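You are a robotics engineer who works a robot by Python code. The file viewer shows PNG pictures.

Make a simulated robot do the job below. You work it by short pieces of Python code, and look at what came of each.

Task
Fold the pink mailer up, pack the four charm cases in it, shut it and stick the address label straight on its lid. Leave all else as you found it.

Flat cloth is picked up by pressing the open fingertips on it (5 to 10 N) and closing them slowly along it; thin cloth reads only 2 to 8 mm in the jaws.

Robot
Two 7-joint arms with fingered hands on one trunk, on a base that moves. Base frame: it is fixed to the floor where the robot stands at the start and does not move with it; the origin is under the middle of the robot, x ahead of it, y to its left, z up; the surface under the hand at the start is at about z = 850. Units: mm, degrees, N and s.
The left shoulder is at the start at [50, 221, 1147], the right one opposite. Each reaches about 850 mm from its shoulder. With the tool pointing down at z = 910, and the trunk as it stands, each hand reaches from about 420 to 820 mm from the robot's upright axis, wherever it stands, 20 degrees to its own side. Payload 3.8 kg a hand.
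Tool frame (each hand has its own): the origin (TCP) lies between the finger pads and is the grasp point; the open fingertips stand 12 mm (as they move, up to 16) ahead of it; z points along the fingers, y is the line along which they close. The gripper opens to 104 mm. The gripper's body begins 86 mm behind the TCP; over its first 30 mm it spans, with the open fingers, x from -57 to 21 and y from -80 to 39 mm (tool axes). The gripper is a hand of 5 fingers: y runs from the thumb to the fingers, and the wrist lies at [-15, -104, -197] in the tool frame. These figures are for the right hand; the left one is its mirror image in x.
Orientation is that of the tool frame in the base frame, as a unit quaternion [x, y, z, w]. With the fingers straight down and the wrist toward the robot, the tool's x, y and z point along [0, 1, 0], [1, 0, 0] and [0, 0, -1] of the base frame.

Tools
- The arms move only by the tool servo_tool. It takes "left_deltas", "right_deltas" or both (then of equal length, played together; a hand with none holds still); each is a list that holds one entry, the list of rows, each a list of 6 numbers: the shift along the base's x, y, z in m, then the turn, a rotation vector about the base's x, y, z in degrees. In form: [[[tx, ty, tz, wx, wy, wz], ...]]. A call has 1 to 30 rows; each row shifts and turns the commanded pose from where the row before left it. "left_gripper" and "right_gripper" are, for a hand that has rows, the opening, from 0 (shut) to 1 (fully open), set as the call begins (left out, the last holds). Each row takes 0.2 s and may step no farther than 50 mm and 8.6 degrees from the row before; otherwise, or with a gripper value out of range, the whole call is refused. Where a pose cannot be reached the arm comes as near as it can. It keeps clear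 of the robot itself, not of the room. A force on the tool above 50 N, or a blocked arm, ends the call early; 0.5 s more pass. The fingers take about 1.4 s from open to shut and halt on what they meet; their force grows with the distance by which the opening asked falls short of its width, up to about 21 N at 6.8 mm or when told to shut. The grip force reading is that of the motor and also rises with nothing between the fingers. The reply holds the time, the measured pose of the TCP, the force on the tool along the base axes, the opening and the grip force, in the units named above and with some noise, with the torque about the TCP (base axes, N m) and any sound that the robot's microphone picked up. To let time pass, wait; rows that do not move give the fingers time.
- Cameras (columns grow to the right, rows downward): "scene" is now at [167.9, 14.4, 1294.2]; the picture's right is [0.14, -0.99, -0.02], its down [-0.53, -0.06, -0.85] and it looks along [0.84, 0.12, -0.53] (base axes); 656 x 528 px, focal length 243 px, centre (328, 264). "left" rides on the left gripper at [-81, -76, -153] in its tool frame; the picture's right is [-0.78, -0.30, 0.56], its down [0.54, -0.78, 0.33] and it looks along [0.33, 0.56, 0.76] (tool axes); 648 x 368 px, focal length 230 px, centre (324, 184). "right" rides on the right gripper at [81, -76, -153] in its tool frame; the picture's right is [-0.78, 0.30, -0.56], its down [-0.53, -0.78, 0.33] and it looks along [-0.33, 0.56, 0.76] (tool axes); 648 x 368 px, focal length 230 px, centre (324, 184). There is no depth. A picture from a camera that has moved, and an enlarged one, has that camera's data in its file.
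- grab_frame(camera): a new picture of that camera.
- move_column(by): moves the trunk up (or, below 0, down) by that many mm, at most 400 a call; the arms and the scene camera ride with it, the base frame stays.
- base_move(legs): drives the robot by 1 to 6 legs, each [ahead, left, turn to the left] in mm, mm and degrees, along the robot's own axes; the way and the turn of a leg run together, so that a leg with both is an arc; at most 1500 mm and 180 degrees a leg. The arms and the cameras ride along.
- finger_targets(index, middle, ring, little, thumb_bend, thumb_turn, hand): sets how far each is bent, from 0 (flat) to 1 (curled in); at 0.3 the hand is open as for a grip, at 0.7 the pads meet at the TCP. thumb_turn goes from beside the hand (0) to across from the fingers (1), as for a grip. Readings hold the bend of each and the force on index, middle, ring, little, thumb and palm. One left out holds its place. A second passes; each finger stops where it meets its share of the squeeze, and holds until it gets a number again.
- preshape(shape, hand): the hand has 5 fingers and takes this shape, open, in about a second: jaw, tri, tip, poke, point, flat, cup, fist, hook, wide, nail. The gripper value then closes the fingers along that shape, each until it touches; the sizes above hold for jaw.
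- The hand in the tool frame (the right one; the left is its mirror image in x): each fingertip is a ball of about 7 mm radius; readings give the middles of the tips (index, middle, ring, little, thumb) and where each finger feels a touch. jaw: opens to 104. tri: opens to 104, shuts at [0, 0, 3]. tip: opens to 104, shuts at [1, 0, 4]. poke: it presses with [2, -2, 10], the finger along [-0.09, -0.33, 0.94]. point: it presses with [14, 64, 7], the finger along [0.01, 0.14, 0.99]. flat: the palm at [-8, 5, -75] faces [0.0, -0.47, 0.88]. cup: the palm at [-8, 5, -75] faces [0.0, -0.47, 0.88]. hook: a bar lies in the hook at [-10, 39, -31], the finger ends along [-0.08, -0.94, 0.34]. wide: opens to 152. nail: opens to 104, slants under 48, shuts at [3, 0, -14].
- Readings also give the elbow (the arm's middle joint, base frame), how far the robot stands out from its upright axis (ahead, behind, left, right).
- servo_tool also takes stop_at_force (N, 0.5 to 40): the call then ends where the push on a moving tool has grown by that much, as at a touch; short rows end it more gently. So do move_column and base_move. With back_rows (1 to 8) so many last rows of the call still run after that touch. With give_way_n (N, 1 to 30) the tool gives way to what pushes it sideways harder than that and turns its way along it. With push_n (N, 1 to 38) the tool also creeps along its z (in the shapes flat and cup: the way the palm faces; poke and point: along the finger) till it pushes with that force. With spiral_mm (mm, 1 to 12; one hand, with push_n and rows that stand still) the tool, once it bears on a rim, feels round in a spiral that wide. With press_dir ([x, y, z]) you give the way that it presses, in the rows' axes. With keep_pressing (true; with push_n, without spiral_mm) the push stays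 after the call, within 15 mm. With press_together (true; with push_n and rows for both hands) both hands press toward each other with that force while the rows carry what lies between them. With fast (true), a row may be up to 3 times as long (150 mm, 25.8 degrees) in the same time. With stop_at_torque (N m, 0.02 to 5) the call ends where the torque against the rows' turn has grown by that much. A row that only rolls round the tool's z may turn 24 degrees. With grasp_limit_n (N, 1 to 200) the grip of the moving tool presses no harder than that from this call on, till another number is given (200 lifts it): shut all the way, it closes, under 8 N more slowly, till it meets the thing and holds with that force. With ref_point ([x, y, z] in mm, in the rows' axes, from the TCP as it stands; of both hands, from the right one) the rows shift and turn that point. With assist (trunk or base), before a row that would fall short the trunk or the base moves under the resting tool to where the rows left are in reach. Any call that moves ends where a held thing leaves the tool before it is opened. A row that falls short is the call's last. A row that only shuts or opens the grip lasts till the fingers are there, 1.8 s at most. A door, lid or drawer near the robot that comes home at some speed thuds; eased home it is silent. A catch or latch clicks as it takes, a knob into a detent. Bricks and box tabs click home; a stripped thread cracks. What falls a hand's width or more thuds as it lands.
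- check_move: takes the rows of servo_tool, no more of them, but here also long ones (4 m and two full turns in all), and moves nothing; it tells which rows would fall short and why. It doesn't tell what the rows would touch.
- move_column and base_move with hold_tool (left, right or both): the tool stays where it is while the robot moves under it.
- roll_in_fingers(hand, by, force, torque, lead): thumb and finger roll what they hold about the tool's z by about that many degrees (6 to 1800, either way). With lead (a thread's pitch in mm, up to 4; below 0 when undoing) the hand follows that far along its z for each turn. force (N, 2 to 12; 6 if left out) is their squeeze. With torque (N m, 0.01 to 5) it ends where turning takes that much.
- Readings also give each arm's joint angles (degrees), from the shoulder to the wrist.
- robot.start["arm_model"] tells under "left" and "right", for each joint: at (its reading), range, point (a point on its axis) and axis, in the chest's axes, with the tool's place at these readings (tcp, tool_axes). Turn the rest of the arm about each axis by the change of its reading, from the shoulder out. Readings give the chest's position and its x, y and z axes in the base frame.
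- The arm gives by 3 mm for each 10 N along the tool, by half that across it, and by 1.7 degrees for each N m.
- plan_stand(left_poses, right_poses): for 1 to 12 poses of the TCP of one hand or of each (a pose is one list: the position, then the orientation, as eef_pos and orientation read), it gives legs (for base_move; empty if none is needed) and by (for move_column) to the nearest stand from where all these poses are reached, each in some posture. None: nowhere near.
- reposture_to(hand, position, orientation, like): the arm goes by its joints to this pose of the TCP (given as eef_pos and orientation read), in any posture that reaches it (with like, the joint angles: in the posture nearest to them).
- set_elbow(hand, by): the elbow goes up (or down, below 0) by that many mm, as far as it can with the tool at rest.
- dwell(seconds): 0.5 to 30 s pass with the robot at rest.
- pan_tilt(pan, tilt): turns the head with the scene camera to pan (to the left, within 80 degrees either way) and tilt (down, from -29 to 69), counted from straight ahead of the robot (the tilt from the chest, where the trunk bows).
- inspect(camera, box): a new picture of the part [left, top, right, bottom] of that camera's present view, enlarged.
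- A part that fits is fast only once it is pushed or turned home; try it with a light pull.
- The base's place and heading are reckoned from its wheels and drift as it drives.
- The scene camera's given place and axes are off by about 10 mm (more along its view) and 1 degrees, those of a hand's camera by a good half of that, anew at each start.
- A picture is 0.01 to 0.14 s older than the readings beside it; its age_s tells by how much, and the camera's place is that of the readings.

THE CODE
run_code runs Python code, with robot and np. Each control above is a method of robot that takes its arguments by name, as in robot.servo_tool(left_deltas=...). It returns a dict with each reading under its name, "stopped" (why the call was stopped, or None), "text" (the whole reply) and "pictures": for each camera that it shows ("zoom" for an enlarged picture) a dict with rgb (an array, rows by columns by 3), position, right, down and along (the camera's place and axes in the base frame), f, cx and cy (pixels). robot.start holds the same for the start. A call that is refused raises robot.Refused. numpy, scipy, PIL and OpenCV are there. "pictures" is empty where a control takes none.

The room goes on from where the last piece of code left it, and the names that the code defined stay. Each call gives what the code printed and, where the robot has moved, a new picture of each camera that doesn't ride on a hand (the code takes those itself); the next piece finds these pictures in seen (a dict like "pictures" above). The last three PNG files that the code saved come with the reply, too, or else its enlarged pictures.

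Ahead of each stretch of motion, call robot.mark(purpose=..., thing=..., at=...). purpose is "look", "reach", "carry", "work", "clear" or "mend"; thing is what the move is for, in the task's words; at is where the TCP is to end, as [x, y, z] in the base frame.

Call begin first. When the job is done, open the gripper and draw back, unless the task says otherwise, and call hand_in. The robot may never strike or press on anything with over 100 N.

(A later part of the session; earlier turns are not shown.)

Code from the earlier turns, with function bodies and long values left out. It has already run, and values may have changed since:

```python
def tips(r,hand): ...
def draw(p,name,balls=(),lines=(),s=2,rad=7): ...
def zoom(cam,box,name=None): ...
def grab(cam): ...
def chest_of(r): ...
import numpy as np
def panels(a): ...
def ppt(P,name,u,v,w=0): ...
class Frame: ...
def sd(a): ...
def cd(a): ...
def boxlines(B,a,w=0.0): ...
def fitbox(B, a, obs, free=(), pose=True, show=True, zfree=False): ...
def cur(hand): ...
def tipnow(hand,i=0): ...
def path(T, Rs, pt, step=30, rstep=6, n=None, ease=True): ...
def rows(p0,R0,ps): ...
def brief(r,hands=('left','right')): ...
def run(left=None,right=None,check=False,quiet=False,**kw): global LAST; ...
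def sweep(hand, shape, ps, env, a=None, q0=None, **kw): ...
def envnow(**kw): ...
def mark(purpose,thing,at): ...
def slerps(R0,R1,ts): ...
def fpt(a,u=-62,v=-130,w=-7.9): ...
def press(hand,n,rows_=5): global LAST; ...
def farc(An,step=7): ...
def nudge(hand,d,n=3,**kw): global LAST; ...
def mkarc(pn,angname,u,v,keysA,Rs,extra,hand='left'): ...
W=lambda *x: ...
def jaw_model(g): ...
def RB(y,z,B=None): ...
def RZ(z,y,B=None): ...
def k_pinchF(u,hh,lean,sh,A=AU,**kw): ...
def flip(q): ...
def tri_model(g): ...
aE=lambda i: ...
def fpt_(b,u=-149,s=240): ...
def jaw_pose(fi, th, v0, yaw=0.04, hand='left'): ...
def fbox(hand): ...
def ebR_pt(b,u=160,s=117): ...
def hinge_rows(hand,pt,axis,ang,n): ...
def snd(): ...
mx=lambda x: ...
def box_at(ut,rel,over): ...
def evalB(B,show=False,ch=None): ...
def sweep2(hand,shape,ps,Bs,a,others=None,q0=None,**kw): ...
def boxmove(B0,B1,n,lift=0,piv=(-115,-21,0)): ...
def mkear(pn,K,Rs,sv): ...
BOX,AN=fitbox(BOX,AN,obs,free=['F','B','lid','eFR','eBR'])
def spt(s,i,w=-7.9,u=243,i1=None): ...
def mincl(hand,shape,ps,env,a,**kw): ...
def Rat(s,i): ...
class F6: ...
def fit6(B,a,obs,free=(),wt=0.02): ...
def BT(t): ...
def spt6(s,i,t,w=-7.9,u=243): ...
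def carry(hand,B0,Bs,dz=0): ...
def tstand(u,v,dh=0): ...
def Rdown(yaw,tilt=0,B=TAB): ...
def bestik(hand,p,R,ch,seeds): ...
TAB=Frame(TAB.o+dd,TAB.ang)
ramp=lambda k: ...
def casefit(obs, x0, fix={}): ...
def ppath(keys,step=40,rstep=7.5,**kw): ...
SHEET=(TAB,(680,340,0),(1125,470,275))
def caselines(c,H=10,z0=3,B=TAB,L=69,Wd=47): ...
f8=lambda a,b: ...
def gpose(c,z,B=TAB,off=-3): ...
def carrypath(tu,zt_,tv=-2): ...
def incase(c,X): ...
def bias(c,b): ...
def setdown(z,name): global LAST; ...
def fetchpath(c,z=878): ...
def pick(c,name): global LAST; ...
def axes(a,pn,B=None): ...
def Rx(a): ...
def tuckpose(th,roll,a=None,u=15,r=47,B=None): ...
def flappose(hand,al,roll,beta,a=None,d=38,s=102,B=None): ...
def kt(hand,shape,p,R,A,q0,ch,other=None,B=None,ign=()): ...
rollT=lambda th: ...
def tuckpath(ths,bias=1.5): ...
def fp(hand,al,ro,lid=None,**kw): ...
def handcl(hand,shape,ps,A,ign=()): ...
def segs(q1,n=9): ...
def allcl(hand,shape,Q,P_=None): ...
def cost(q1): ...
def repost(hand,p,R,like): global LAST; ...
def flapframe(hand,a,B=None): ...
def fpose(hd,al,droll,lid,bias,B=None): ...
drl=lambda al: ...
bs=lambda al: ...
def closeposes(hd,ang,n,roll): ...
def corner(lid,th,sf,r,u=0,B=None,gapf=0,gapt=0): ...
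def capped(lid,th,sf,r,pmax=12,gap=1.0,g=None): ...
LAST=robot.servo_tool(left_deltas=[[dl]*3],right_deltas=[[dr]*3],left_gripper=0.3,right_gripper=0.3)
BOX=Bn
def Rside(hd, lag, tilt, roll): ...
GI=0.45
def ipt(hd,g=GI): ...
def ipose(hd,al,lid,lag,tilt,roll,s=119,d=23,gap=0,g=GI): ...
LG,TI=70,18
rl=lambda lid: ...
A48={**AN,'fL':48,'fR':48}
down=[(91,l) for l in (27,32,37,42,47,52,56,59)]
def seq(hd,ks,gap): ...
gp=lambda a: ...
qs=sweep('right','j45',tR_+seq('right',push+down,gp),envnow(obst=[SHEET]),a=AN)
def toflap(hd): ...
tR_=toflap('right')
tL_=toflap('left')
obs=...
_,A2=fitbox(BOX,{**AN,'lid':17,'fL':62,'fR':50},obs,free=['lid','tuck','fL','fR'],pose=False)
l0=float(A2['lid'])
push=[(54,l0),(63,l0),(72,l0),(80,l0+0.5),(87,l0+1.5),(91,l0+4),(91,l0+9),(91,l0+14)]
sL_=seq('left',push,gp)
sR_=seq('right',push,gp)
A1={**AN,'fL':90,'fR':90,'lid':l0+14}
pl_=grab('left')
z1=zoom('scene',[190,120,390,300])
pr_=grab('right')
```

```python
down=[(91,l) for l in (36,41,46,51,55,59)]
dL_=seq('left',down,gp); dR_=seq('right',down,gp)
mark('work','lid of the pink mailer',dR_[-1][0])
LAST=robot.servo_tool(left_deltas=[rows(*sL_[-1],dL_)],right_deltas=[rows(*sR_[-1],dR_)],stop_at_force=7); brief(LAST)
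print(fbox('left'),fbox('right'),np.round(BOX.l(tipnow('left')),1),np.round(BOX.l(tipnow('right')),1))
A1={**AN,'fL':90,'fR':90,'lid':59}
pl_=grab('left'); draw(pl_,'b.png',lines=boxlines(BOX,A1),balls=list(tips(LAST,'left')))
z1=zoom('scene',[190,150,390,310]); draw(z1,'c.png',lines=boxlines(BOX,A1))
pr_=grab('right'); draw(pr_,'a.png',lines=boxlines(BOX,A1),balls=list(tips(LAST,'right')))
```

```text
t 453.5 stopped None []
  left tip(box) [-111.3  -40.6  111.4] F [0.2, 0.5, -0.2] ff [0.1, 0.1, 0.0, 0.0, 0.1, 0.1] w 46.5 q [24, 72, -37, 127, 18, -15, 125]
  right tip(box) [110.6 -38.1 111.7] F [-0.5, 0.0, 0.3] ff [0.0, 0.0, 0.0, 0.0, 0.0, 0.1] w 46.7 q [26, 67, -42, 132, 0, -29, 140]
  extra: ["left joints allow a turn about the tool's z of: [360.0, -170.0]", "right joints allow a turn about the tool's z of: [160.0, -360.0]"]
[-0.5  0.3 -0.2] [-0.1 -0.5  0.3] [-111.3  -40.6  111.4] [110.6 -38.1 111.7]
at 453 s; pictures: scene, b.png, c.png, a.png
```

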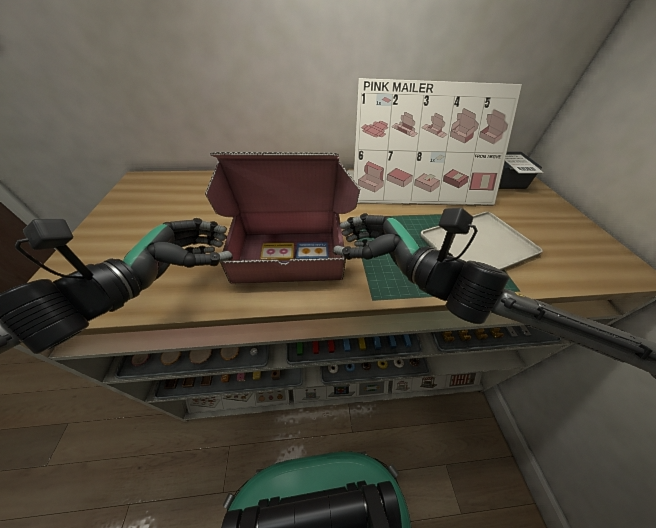

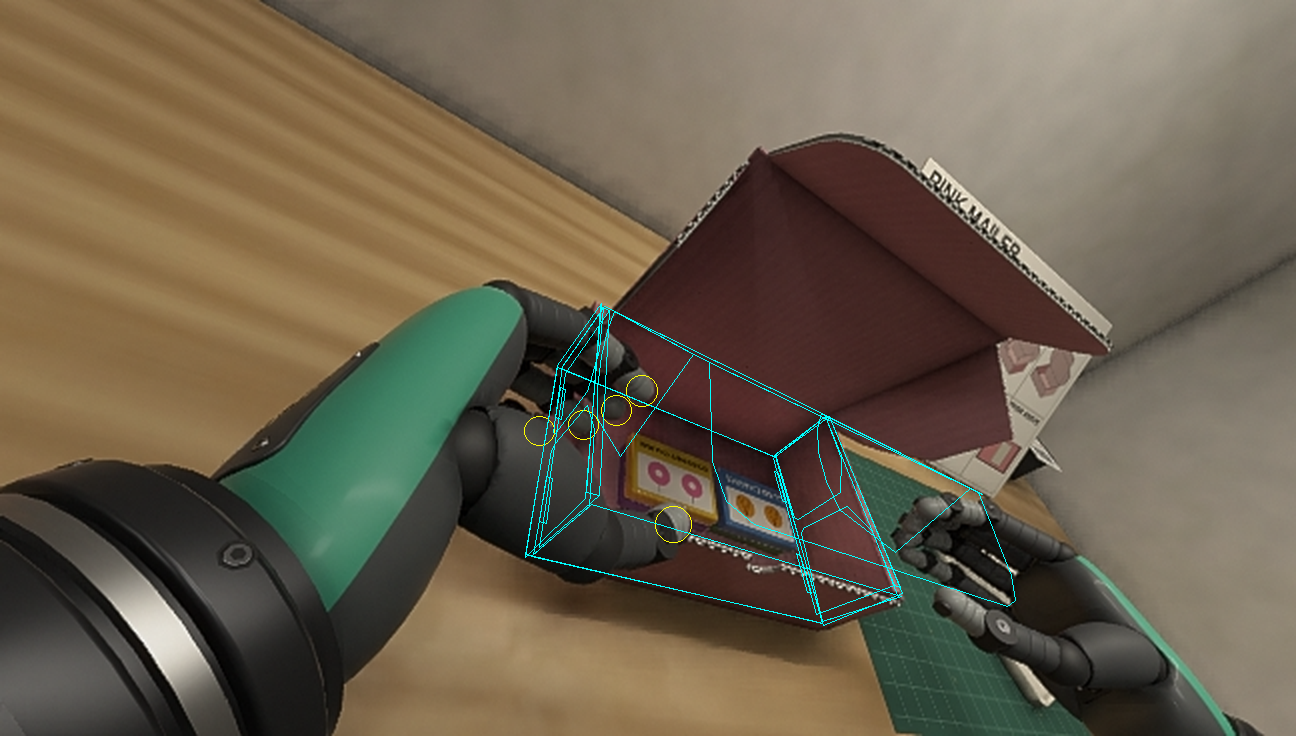

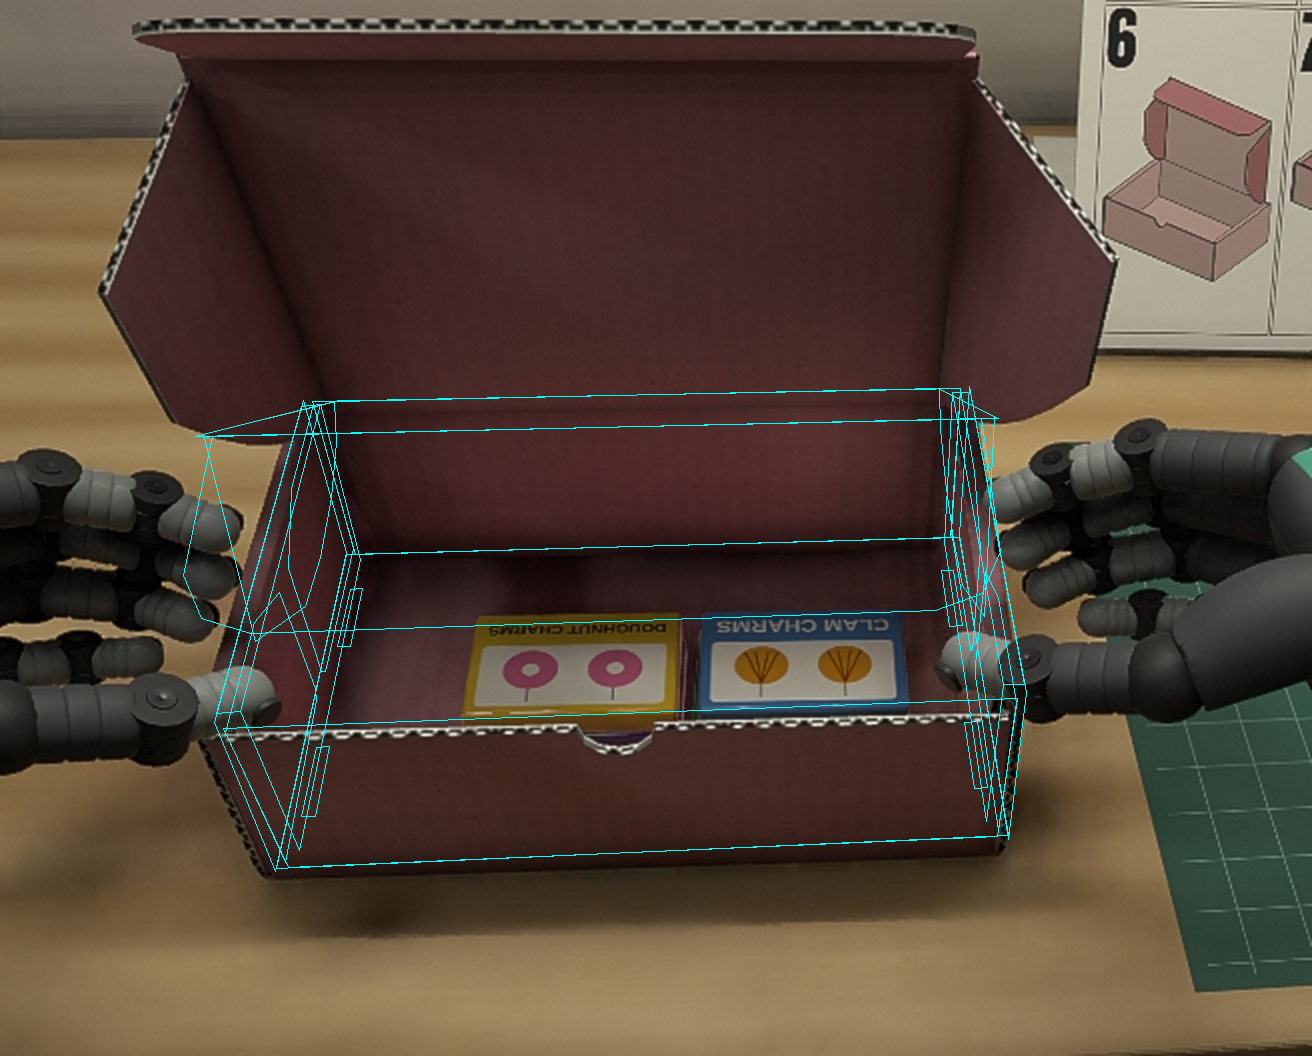

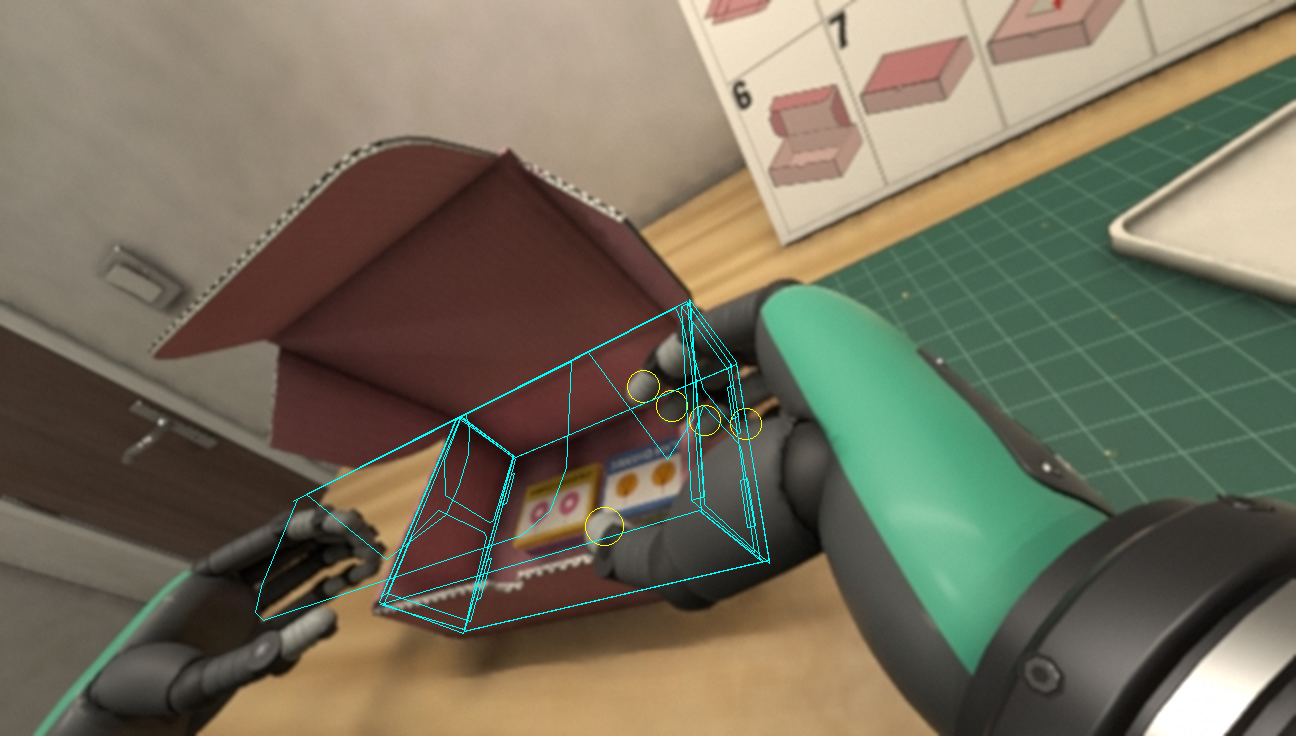

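```python
obs=[(z1,177,55,'lid',-104.5,287.5,0),(z1,979,56,'lid',104.5,287.5,0),(pl_,758,147,'lid',-104.5,287.5,0),(pr_,508,148,'lid',104.5,287.5,0),(z1,102,291,'fL',-164,260,0),(z1,1115,260,'fR',164,260,0),(pl_,1011,440,'fR',164,260,0),(pr_,272,445,'fL',-164,260,0),(pr_,624,217,'fR',164,260,0),(pl_,680,241,'fL',-164,260,0),
(z1,185,23,'tuck',-82,351,0),(z1,925,29,'tuck',82,351,0),(z1,268,877,'base',-116,-75,0),(z1,1003,853,'base',116,-75,0),(z1,1008,716,'F',112.5,-143,0),(z1,580,727,'F',-12,-143,0),(pl_,897,601,'F',112.5,-143,0),(pr_,379,609,'F',-112.5,-143,0)]
Bn,A2=fitbox(BOX,{**AN,'lid':18,'fL':56,'fR':52},obs,free=['lid','tuck','fL','fR']); print(BOX.l(Bn.o),Bn.ang-BOX.ang)
BOX=Bn; AN.update({k:float(A2[k]) for k in ('lid','tuck','fL','fR')})
GS=0.38
def sideg(hd,lid,tilt,out=0,gapn=0,sI=119,dT=41,uI=92,uT=111.8,B=None):
    # index behind the lid, thumb on the folded flap; out: shift outward
    B=B or BOX; sg=1 if hd=='right' else -1; A={**AN,'lid':lid}; E=axes(A,'lid',B); o=E[:,0]*sg; es=E[:,1]; n=E[:,2]
    D=15+104*GS; lead=uT-uI-6*sd(tilt); a=np.arcsin(lead/D)
    y=-o*np.sin(a)-n*np.cos(a); z0=-o*np.cos(a)+n*np.sin(a); z=z0*cd(tilt)-es*sd(tilt); R=np.stack([np.cross(y,z),y,z],1)
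    I=B.w(ppt(panels(A),'lid',sg*(uI+out),142+sI,-7.85-gapn))
    return I-R@ipt(hd,GS),R,A
ch=chest_of(LAST)
for tilt in (15,25,35):
    q=np.array([50,60,-40,100,100,-40,50.]); ql=q.copy()
    for lid,out in [(18,30),(18,0),(35,0),(50,0),(62,0)]:
        p,R,A=sideg('right',lid,tilt,out); A={**A,'fL':90,'fR':90} if out==0 else A; q,t=kt('right','j40',p,R,A,q,ch); pl,Rl,_=sideg('left',lid,tilt,out); ql,tl=kt('left','j40',pl,Rl,A,ql,ch)
        T=np.linalg.inv(panels(A)['lid'][1]); th=(T@np.r_[BOX.l(p+R@[0,-7.5-52*GS,3]),1])[:3]
        print(tilt,lid,t,'|',tl.split(' e')[0],tl.split(' ')[7],'thumb',np.round(th),'wrist',np.round(BOX.l(p+R@[-15,-104,-197])))
```

```text
box [521.8 231.6 850.9] 5.49 {'lid': 17.1, 'tuck': 44.1, 'fL': 67.5, 'fR': 52.1} res [1.7 0.8 3.8 1.4 0.3 0.9 0.9 0.6 0.5 3.5 0.7 2.8 0.8 0.5 1.2 1.5 4.  1.8]
[-1.9 -3.9 -0. ] -0.7910716607171047
15 18 [46, 42, -26, 84, 120, -54, -1] e0 fR:-8 lid:8 tuck:26 sR:76 | [56, 37, -30, 67, 125, -68, -10] e0 thumb [142. 255.  42.] wrist [354. -14. 199.]
15 18 [47, 40, -29, 86, 118, -50, 1] e0 fR:-3 lid:-0 tuck:16 sR:70 | [56, 36, -32, 70, 125, -64, -8] e0 thumb [112. 255.  42.] wrist [324. -14. 199.]
15 35 [36, 40, -23, 93, 123, -46, -21] e0 fR:-3 lid:-0 tuck:16 tR:60 | [45, 38, -26, 79, 130, -60, -28] e0 thumb [112. 255.  42.] wrist [324. -48. 167.]
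15 50 [29, 39, -20, 96, 130, -45, -44] e0 fR:-3 lid:-0 tuck:16 tR:32 | [38, 38, -23, 82, 136, -59, -48] e0 thumb [112. 255.  42.] wrist [324. -69. 131.]
15 62 [25, 38, -20, 95, 137, -47, -64] e0 fR:-3 lid:-0 tR:7 iR:7 | [34, 38, -23, 81, 141, -62, -66] e0 thumb [112. 255.  42.] wrist [324. -79. 100.]
25 18 [46, 44, -26, 91, 108, -51, 7] e0 fR:-8 lid:8 tuck:27 sR:81 | [55, 40, -29, 75, 116, -63, -5] e0 thumb [142. 256.  42.] wrist [345. -30. 229.]
25 18 [48, 42, -29, 92, 104, -48, 10] e0 fR:-3 lid:0 tuck:14 sR:76 | [55, 39, -31, 78, 114, -60, -3] e0 thumb [112. 256.  42.] wrist [315. -30. 229.]
25 35 [34, 43, -22, 102, 108, -40, -10] e0 fR:-3 lid:0 tuck:14 tR:60 | [42, 41, -24, 89, 119, -52, -22] e0 thumb [112. 256.  42.] wrist [315. -73. 191.]
25 50 [24, 41, -17, 105, 117, -36, -37] e0 fR:-3 lid:0 tuck:14 tR:32 | [32, 40, -19, 93, 127, -50, -45] e0 thumb [112. 256.  42.] wrist [ 315. -100.  149.]
25 62 [18, 38, -16, 104, 128, -37, -62] e0 fR:-3 lid:0 tR:7 iR:7 | [26, 39, -17, 92, 135, -51, -66] e0 thumb [112. 256.  42.] wrist [ 315. -113.  111.]
35 18 [47, 47, -27, 97, 95, -50, 15] e0 fR:-8 lid:9 tuck:27 sR:86 | [55, 43, -29, 83, 106, -60, 0] e0 thumb [142. 257.  42.] wrist [330. -47. 258.]
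35 18 [49, 44, -29, 98, 90, -49, 20] e0 fR:-3 lid:0 tuck:12 tR:82 | [55, 41, -30, 86, 102, -57, 4] e0 thumb [112. 257.  42.] wrist [300. -47. 258.]
35 35 [34, 46, -23, 109, 89, -36, 4] e0 fR:-3 lid:0 tuck:12 tR:60 | [39, 44, -22, 98, 106, -46, -14] e0 thumb [112. 257.  42.] wrist [300. -97. 214.]
35 50 [21, 45, -18, 113, 99, -26, -24] e0 fR:-3 lid:0 tuck:12 tR:32 | [26, 42, -15, 102, 115, -40, -39] e0 thumb [112. 257.  42.] wrist [ 300. -129.  164.]
35 62 [13, 39, -14, 113, 116, -26, -57] e0 fR:-3 lid:0 tR:7 iR:7 | [19, 39, -13, 102, 127, -40, -64] e0 thumb [112. 257.  42.] wrist [ 300. -145.  119.]
at 453 s; pictures: none, as the robot has not moved
```

```python
TS=27; l0=AN['lid']
def toside(hd):
    sg=1 if hd=='right' else -1; pc,Rc=cur(hd); t0=pc+Rc@ipt(hd); pe,Re,_=sideg(hd,l0,TS,50,12); te=pe+Re@ipt(hd,GS)
    Rmid=Rside(hd,82,38,18)
    T=[t0,BOX.w((sg*150,-28,135)),BOX.w((sg*172,18,170)),te]
    Rs=[Rc,slerps(Rc,Rmid,[0.7])[0],slerps(Rmid,Re,[0.35])[0],Re]
    return path(T,Rs,ipt(hd,GS),step=[16,20,16],rstep=6,n=13)
appr=[(40,11.5),(30,10),(21,8),(13,5),(6,2),(1,0.5)]
tR_=toside('right'); tL_=toside('left')
aR=[sideg('right',l0,TS,*k)[:2] for k in appr]; aL=[sideg('left',l0,TS,*k)[:2] for k in appr]
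lids=[20,26,33,40,47,54,61]
dR_=[sideg('right',l,TS,-0.5)[:2] for l in lids]; dL_=[sideg('left',l,TS,-0.5)[:2] for l in lids]
for hd,ps in (('right',tR_+aR[:1]),('left',tL_+aL[:1])):
    print(handcl(hd,'j40',ps,AN))
qs=sweep('right','j40',tR_+aR+dR_,envnow(obst=[SHEET,(TAB,(840,50,0),(1120,300,15))]),a=AN,ignore=('lid','fR','tuck')); print([np.round(q[3:]).astype(int).tolist() for q in qs[::2]])
qs=sweep('left','j40',tL_+aL+dL_,envnow(obst=[SHEET]),a=AN,ignore=('lid','fL','tuck')); print([np.round(q[3:]).astype(int).tolist() for q in qs[::2]])
run(left=tL_+aL+dL_,right=tR_+aR+dR_,check=True)
```

```text
[('fR', (7.1, 13)), ('sR', (11.9, 0)), ('tR', (11.9, 0)), ('eFR', (15.3, 0)), ('iR', (17.0, 0))]
[('sL', (8.9, 0)), ('tL', (8.9, 0)), ('eFL', (12.2, 0)), ('iL', (13.5, 0)), ('fL', (20.9, 13))]
right sweep 26 [('-ikerr', (-0.0, 25)), ('tR', (9.0, 25)), ('iR', (9.0, 25)), ('sR', (10.2, 25)), ('eFR', (11.3, 25)), ('F', (27.7, 25))] q end [16, 34, -11, 106, 118, -38, -55]
[[132, 9, -28, 135], [130, 44, -28, 110], [125, 74, -35, 81], [113, 91, -43, 55], [104, 98, -49, 36], [94, 102, -53, 18], [88, 105, -56, 7], [89, 104, -54, 9], [91, 102, -51, 11], [93, 101, -50, 13], [99, 101, -44, 4], [105, 105, -37, -15], [107, 113, -37, -41]]
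left sweep 26 [('-ikerr', (-0.0, 25)), ('tL', (8.8, 25)), ('iL', (8.8, 25)), ('sL', (8.9, 0)), ('eFL', (11.3, 25)), ('F', (27.7, 25))] q end [24, 35, -12, 94, 126, -52, -60]
[[125, 30, -14, 117], [121, 81, -20, 73], [113, 100, -36, 51], [100, 106, -50, 34], [88, 108, -59, 19], [77, 111, -64, 4], [70, 113, -67, -6], [73, 112, -64, -4], [76, 112, -62, -2], [79, 111, -60, -1], [86, 113, -55, -9], [93, 117, -50, -27], [95, 123, -50, -49]]
rows 26 max step {'left': (np.float64(21.6), np.float64(7.0)), 'right': (np.float64(21.8), np.float64(7.0))}
['every row is in reach']
at 453 s; pictures: scene
```

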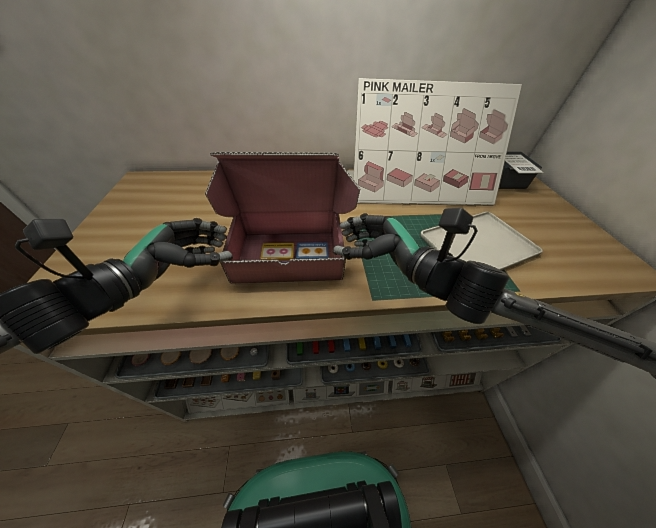

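```python
mark('mend','lid flaps',aR[-1][0])
run(left=tL_,right=tR_,left_gripper=GS,right_gripper=GS)
print(np.round(BOX.l(tips(LAST,'left')),1),np.round(BOX.l(tips(LAST,'right')),1))
pl_=grab('left'); draw(pl_,'b.png',lines=boxlines(BOX,AN),balls=list(tips(LAST,'left')))
z1=zoom('scene',[170,120,410,300]); draw(z1,'c.png',lines=boxlines(BOX,AN))
pr_=grab('right'); draw(pr_,'a.png',lines=boxlines(BOX,AN),balls=list(tips(LAST,'right')))
```

```text
t 456.6 stopped None []
  left tip(box) [-139.8   63.1  189.8] F [0.3, 1.0, -0.4] ff [0.1, 0.1, 0.1, 0.1, 0.0, 0.0] w 39.4 q [68, 48, -50, 70, 133, -58, -12]
  right tip(box) [140.6  65.7 188.2] F [-0.1, -0.4, -0.5] ff [0.0, 0.0, 0.1, 0.0, 0.0, 0.0] w 38.8 q [59, 54, -44, 88, 124, -44, 0]
  extra: ["left joints allow a turn about the tool's z of: [40.0, -120.0]", "right joints allow a turn about the tool's z of: [140.0, -80.0]"]
[[-139.8   63.1  189.8]
 [-148.1   70.1  175.2]
 [-158.1   77.7  163.5]
 [-173.8   87.2  159.1]
 [-160.7   15.2  171.3]] [[140.6  65.7 188.2]
 [148.1  71.5 174.2]
 [159.3  78.1 162.2]
 [174.8  87.7 158. ]
 [161.2  18.9 169.8]]
at 457 s; pictures: scene, b.png, c.png, a.png
```

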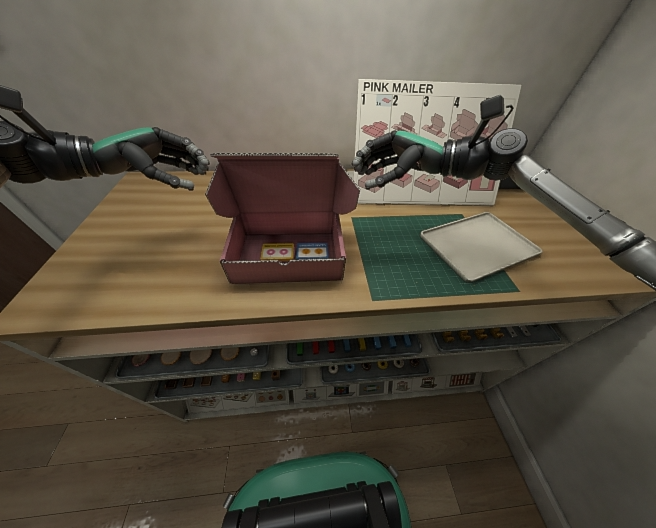

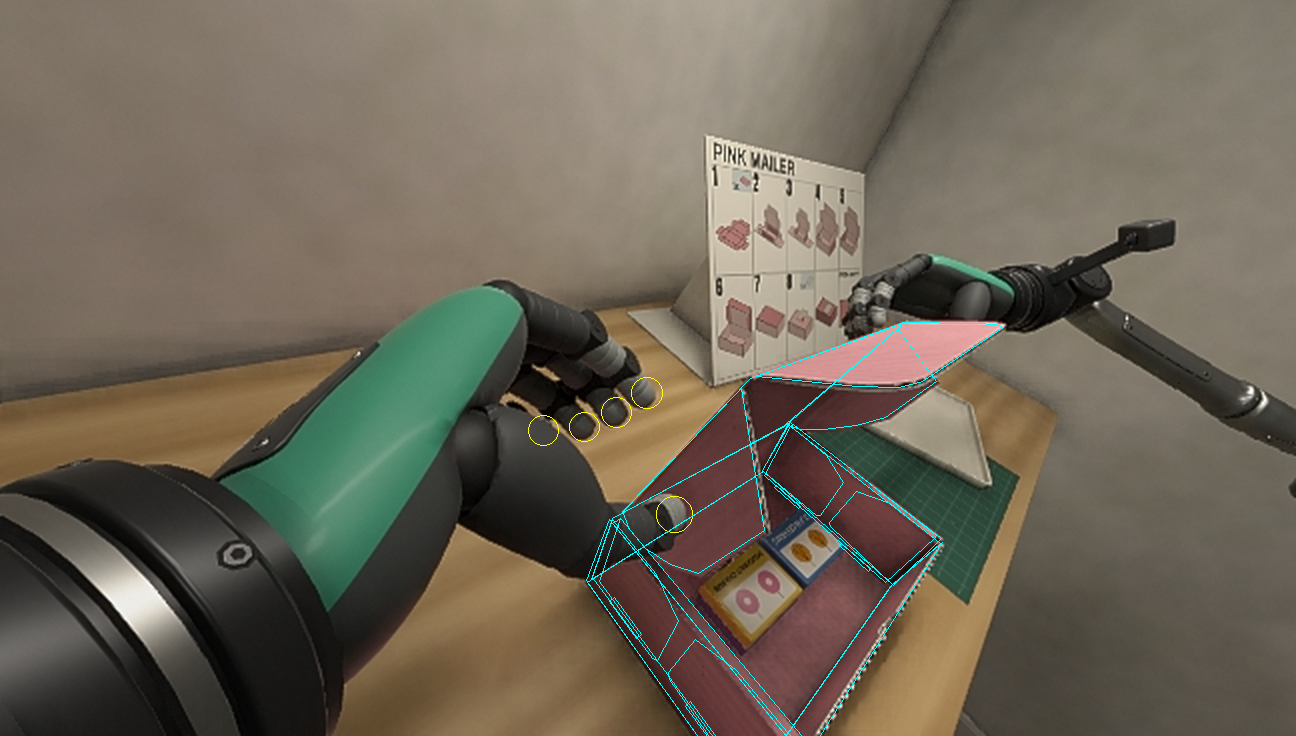

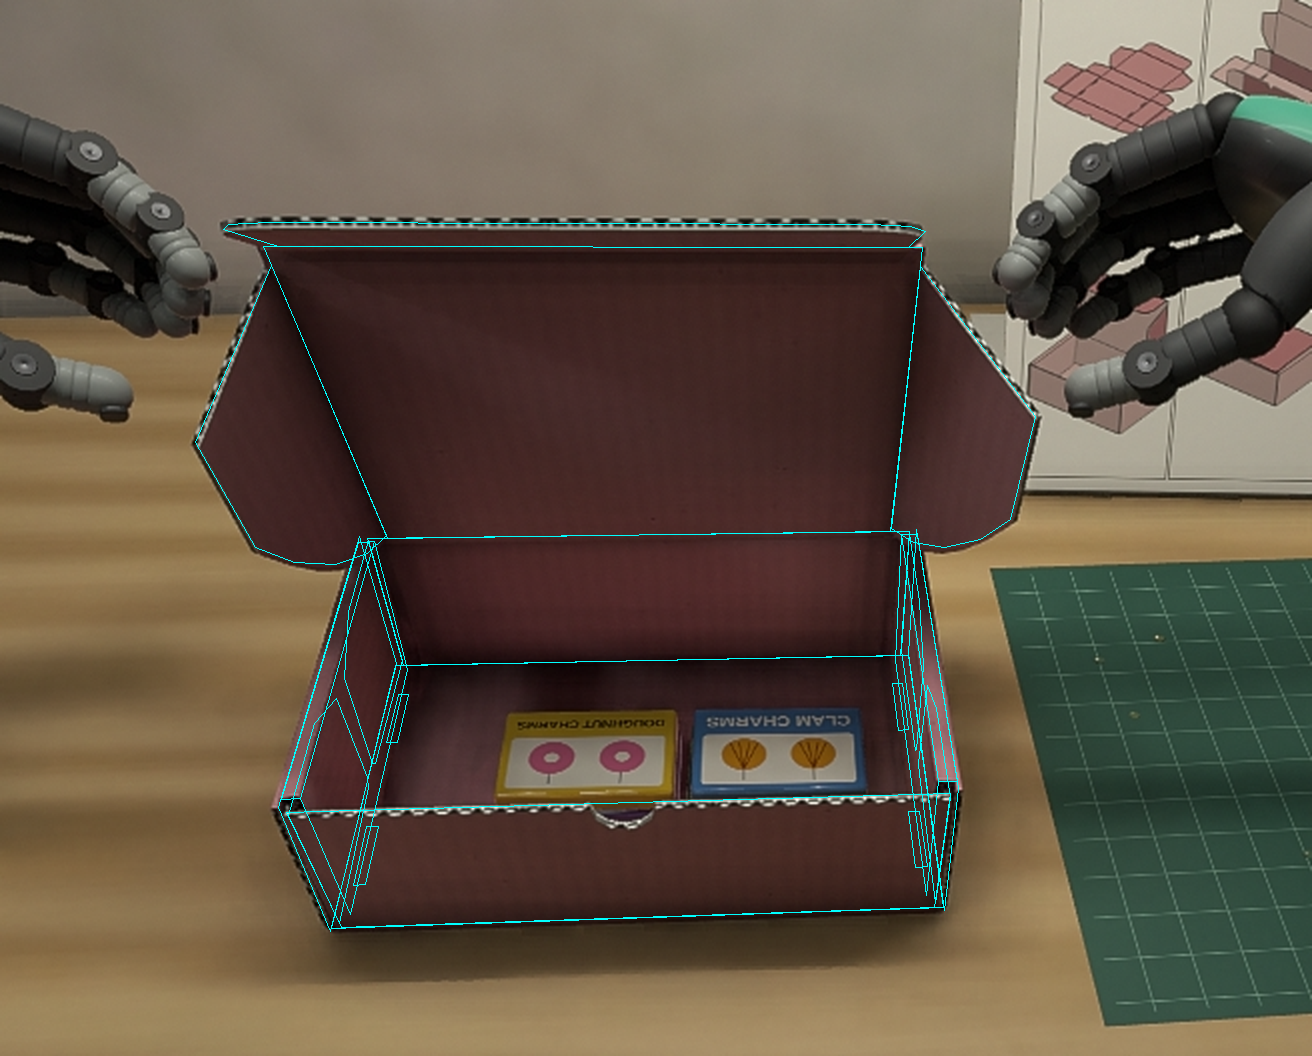

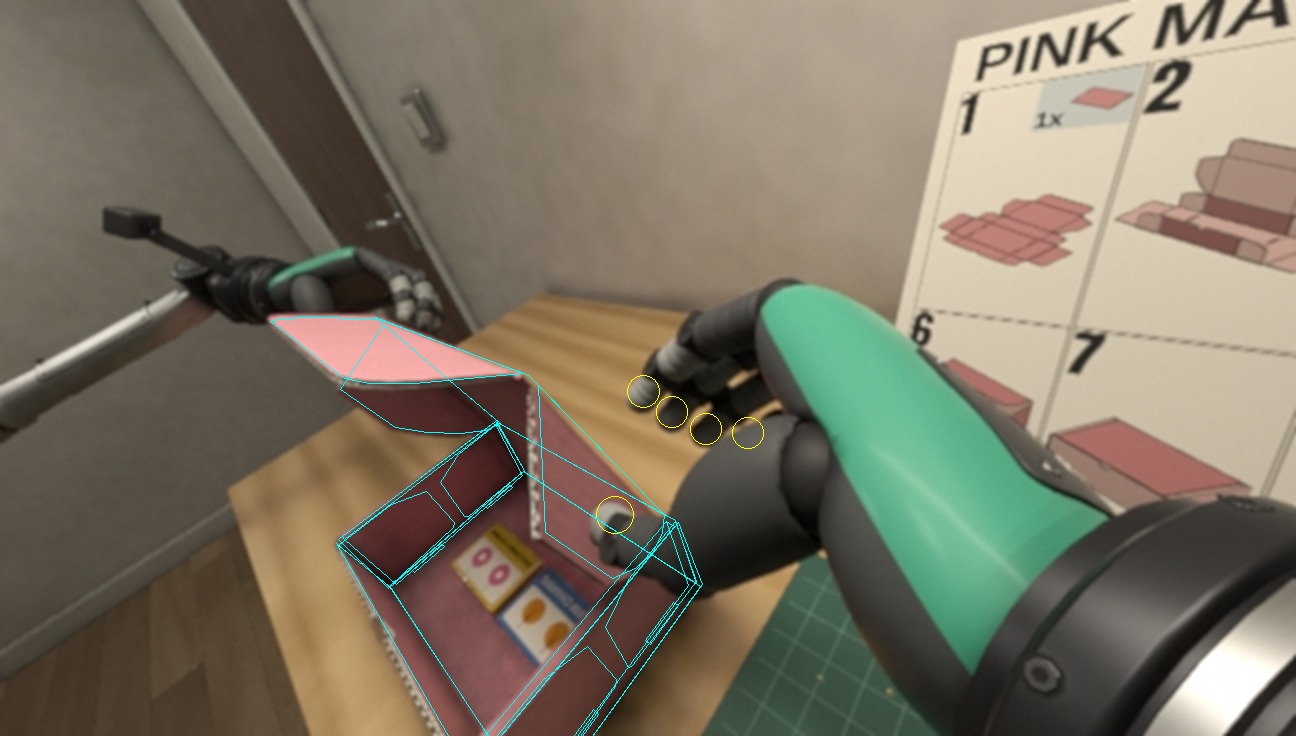

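```python
mark('work','lid of the pink mailer',dR_[-1][0])
run(left=aL+dL_[:3],right=aR+dR_[:3],stop_at_force=12)
print(fbox('left'),fbox('right'),np.round(BOX.l(tips(LAST,'left'))[[0,4]],1),np.round(BOX.l(tips(LAST,'right'))[[0,4]],1))
A1={**AN,'fL':90,'fR':90,'lid':33}
pl_=grab('left'); draw(pl_,'b.png',lines=boxlines(BOX,A1),balls=list(tips(LAST,'left')))
z1=zoom('scene',[190,130,390,310]); draw(z1,'c.png',lines=boxlines(BOX,A1))
pr_=grab('right'); draw(pr_,'a.png',lines=boxlines(BOX,A1),balls=list(tips(LAST,'right')))
```

```text
t 461.2 stopped None [('left_touch', [None, None, None, None, [-3.4, -31.0, 11.3]]), ('right_touch', [[6.8, 22.2, 6.1], None, None, None, [2.7, -31.7, 10.8]])]
  left tip(box) [-91.8  20.1 173.9] F [-0.8, 2.2, 0.0] ff [0.1, 0.0, 0.0, 0.0, 1.4, 0.0] w 40.1 q [53, 53, -44, 89, 136, -42, -28]
  right tip(box) [ 92.   19.  173.5] F [0.9, -1.0, 0.2] ff [1.2, 0.0, 0.0, 0.1, 1.1, 0.0] w 41.8 q [46, 56, -41, 103, 122, -28, -13]
  extra: ['left_touch: [-, -, -, -, [-3.4, -31.0, 11.3]]', 'right_touch: [[6.8, 22.2, 6.1], -, -, -, [2.7, -31.7, 10.8]]', "left joints allow a turn about the tool's z of: [80.0, -180.0]", "right joints allow a turn about the tool's z of: [10.0, -150.0]"]
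[-2.3 -0.6  0. ] [1.1 0.8 0.2] [[ -91.8   20.1  173.9]
 [-112.8  -21.   143.1]] [[ 92.   19.  173.5]
 [115.  -22.5 142.3]]
at 461 s; pictures: scene, b.png, c.png, a.png
```

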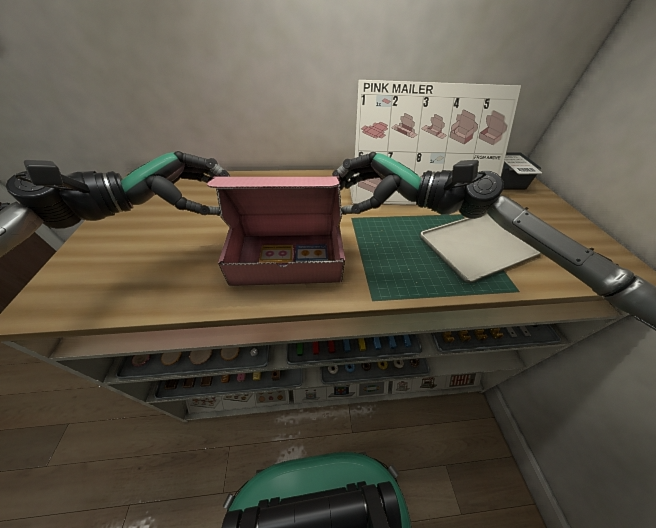

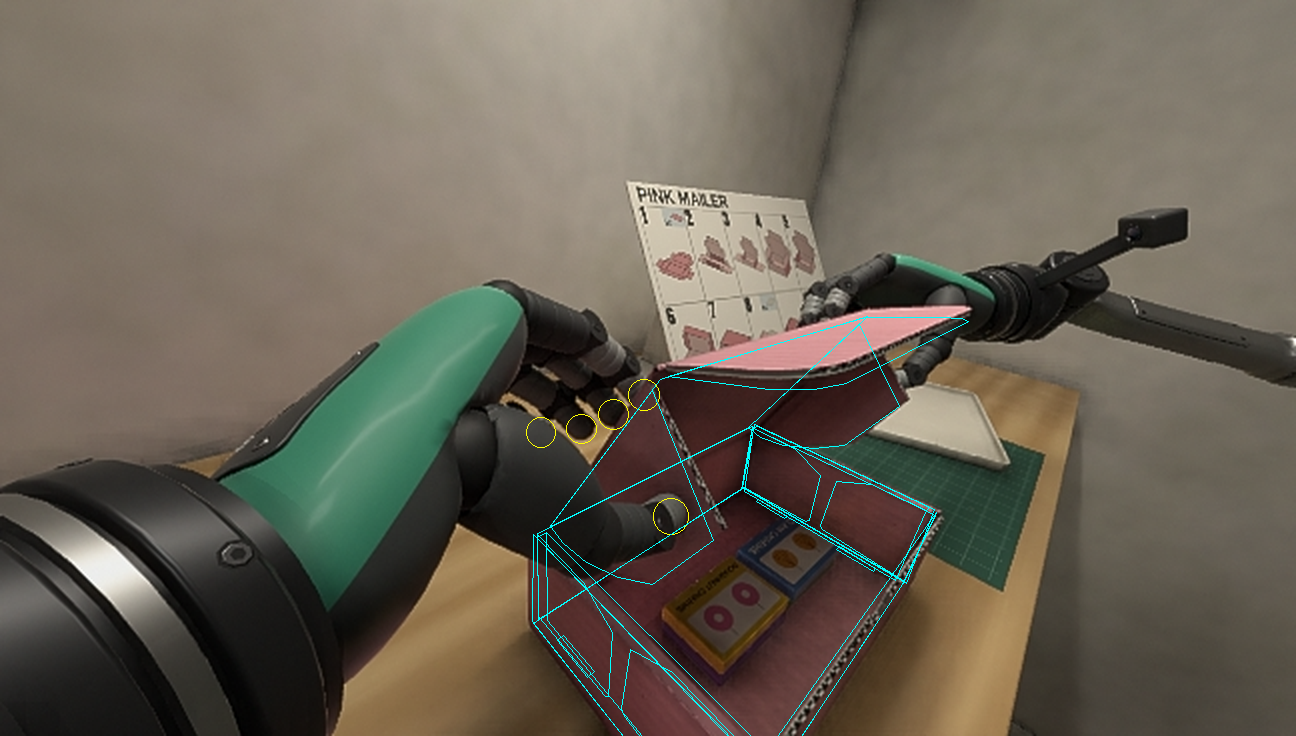

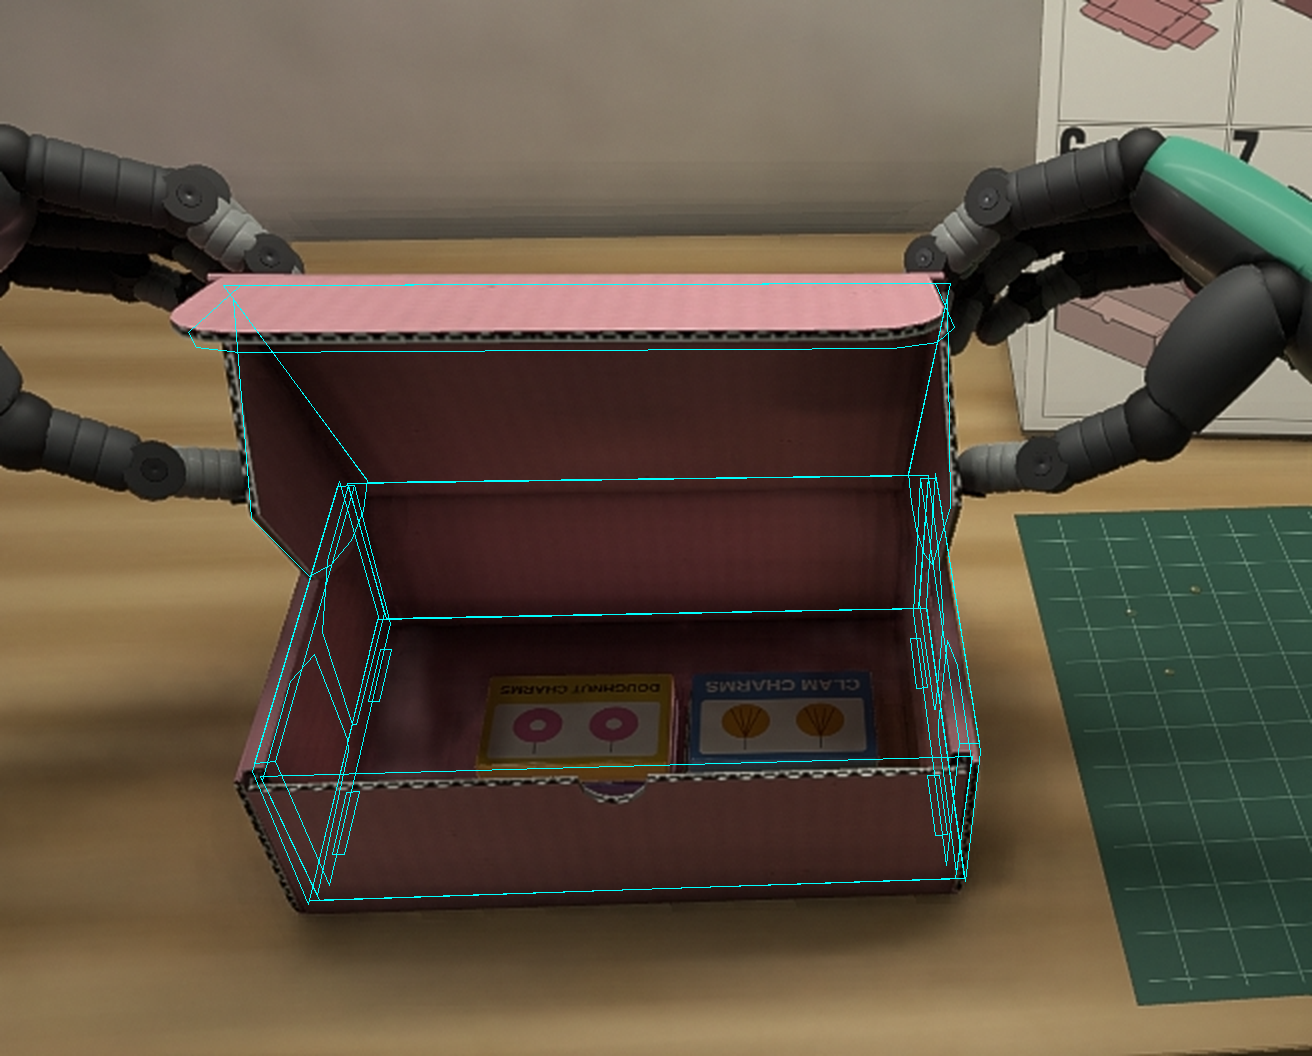

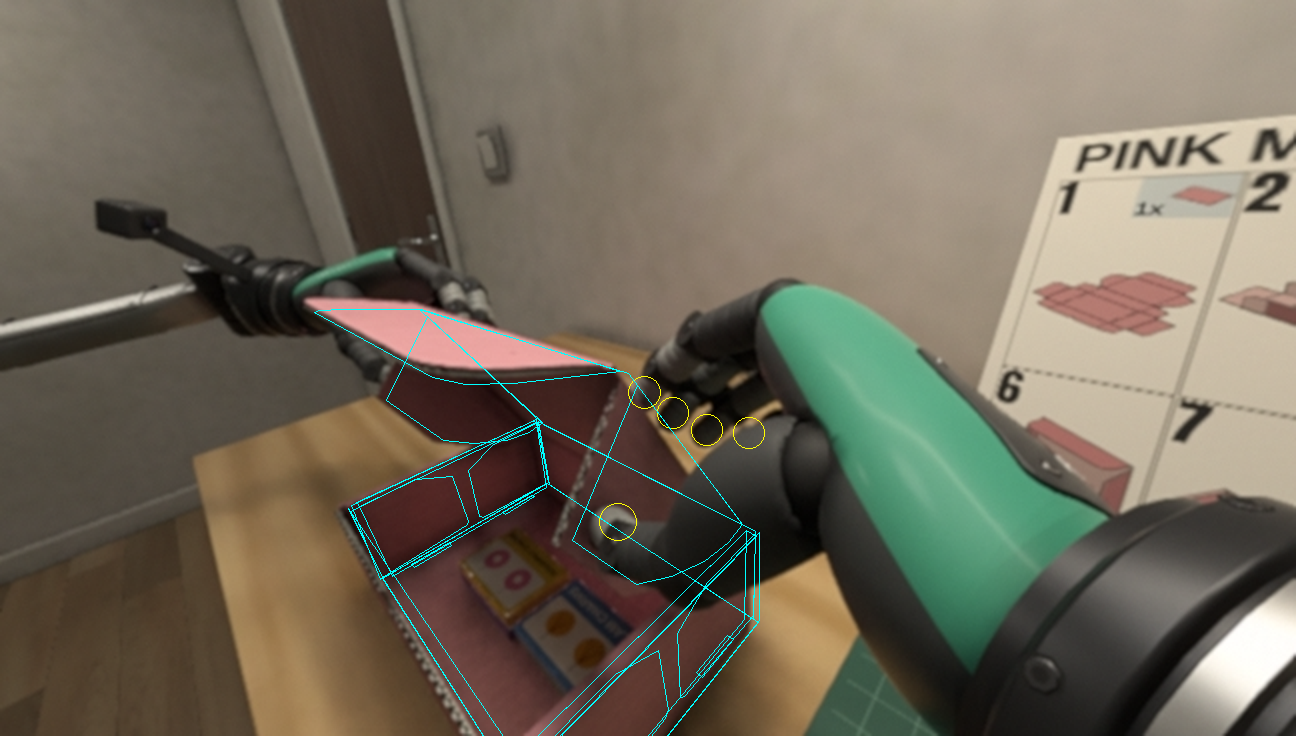

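```python
B2=Frame(BOX.w((-1.5,-3,0)),BOX.ang)
eL=[sideg('left',l,TS,-1.5,B=B2)[:2] for l in (38,43,48)]; eR=[sideg('right',l,TS,-1.5,B=B2)[:2] for l in (38,43,48)]
LAST=robot.servo_tool(left_deltas=[rows(*dL_[2],eL)],right_deltas=[rows(*dR_[2],eR)],stop_at_force=7); brief(LAST)
print(fbox('left'),fbox('right'),np.round(BOX.l(tips(LAST,'left'))[[0,4]],1),np.round(BOX.l(tips(LAST,'right'))[[0,4]],1))
A1={**AN,'fL':90,'fR':90,'lid':48}
pl_=grab('left'); draw(pl_,'b.png',lines=boxlines(B2,A1),balls=list(tips(LAST,'left')))
z1=zoom('scene',[190,150,390,310]); draw(z1,'c.png',lines=boxlines(B2,A1))
pr_=grab('right'); draw(pr_,'a.png',lines=boxlines(B2,A1),balls=list(tips(LAST,'right')))
```

```text
t 463.5 stopped stopped in row 3 (right hand): the held thing left the tool; the commanded pose is now the measured one [('left_touch', [[-6.8, 22.0, 5.9], None, None, None, [-3.4, -29.5, 12.1]]), ('right_touch', [None, None, None, None, [2.5, -30.6, 11.9]])]
  left tip(box) [-93.4  -6.5 155.8] F [1.2, 0.4, 1.5] ff [1.0, 0.0, 0.0, 0.0, 1.2, 0.1] w 38.5 q [38, 52, -33, 95, 142, -40, -51]
  right tip(box) [ 91.1  -9.2 155.5] F [0.9, -0.7, 0.1] ff [0.4, 0.0, 0.0, 0.0, 0.8, 0.0] w 38.3 q [29, 51, -27, 108, 126, -26, -38]
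  extra: ['left_touch: [[-6.8, 22.0, 5.9], -, -, -, [-3.4, -29.5, 12.1]]', 'right_touch: [-, -, -, -, [2.5, -30.6, 11.9]]', "left joints allow a turn about the tool's z of: [140.0, -30.0]", "right joints allow a turn about the tool's z of: [10.0, -160.0]", 'stopped in row 3 (right hand): the held thing left the tool; the commanded pose is now the measured one']
[-0.3  1.2  1.5] [0.8 0.8 0.1] [[ -93.4   -6.5  155.8]
 [-114.4  -39.9  114.8]] [[ 91.1  -9.2 155.5]
 [111.8 -40.5 114.1]]
at 464 s; pictures: scene, b.png, c.png, a.png
```

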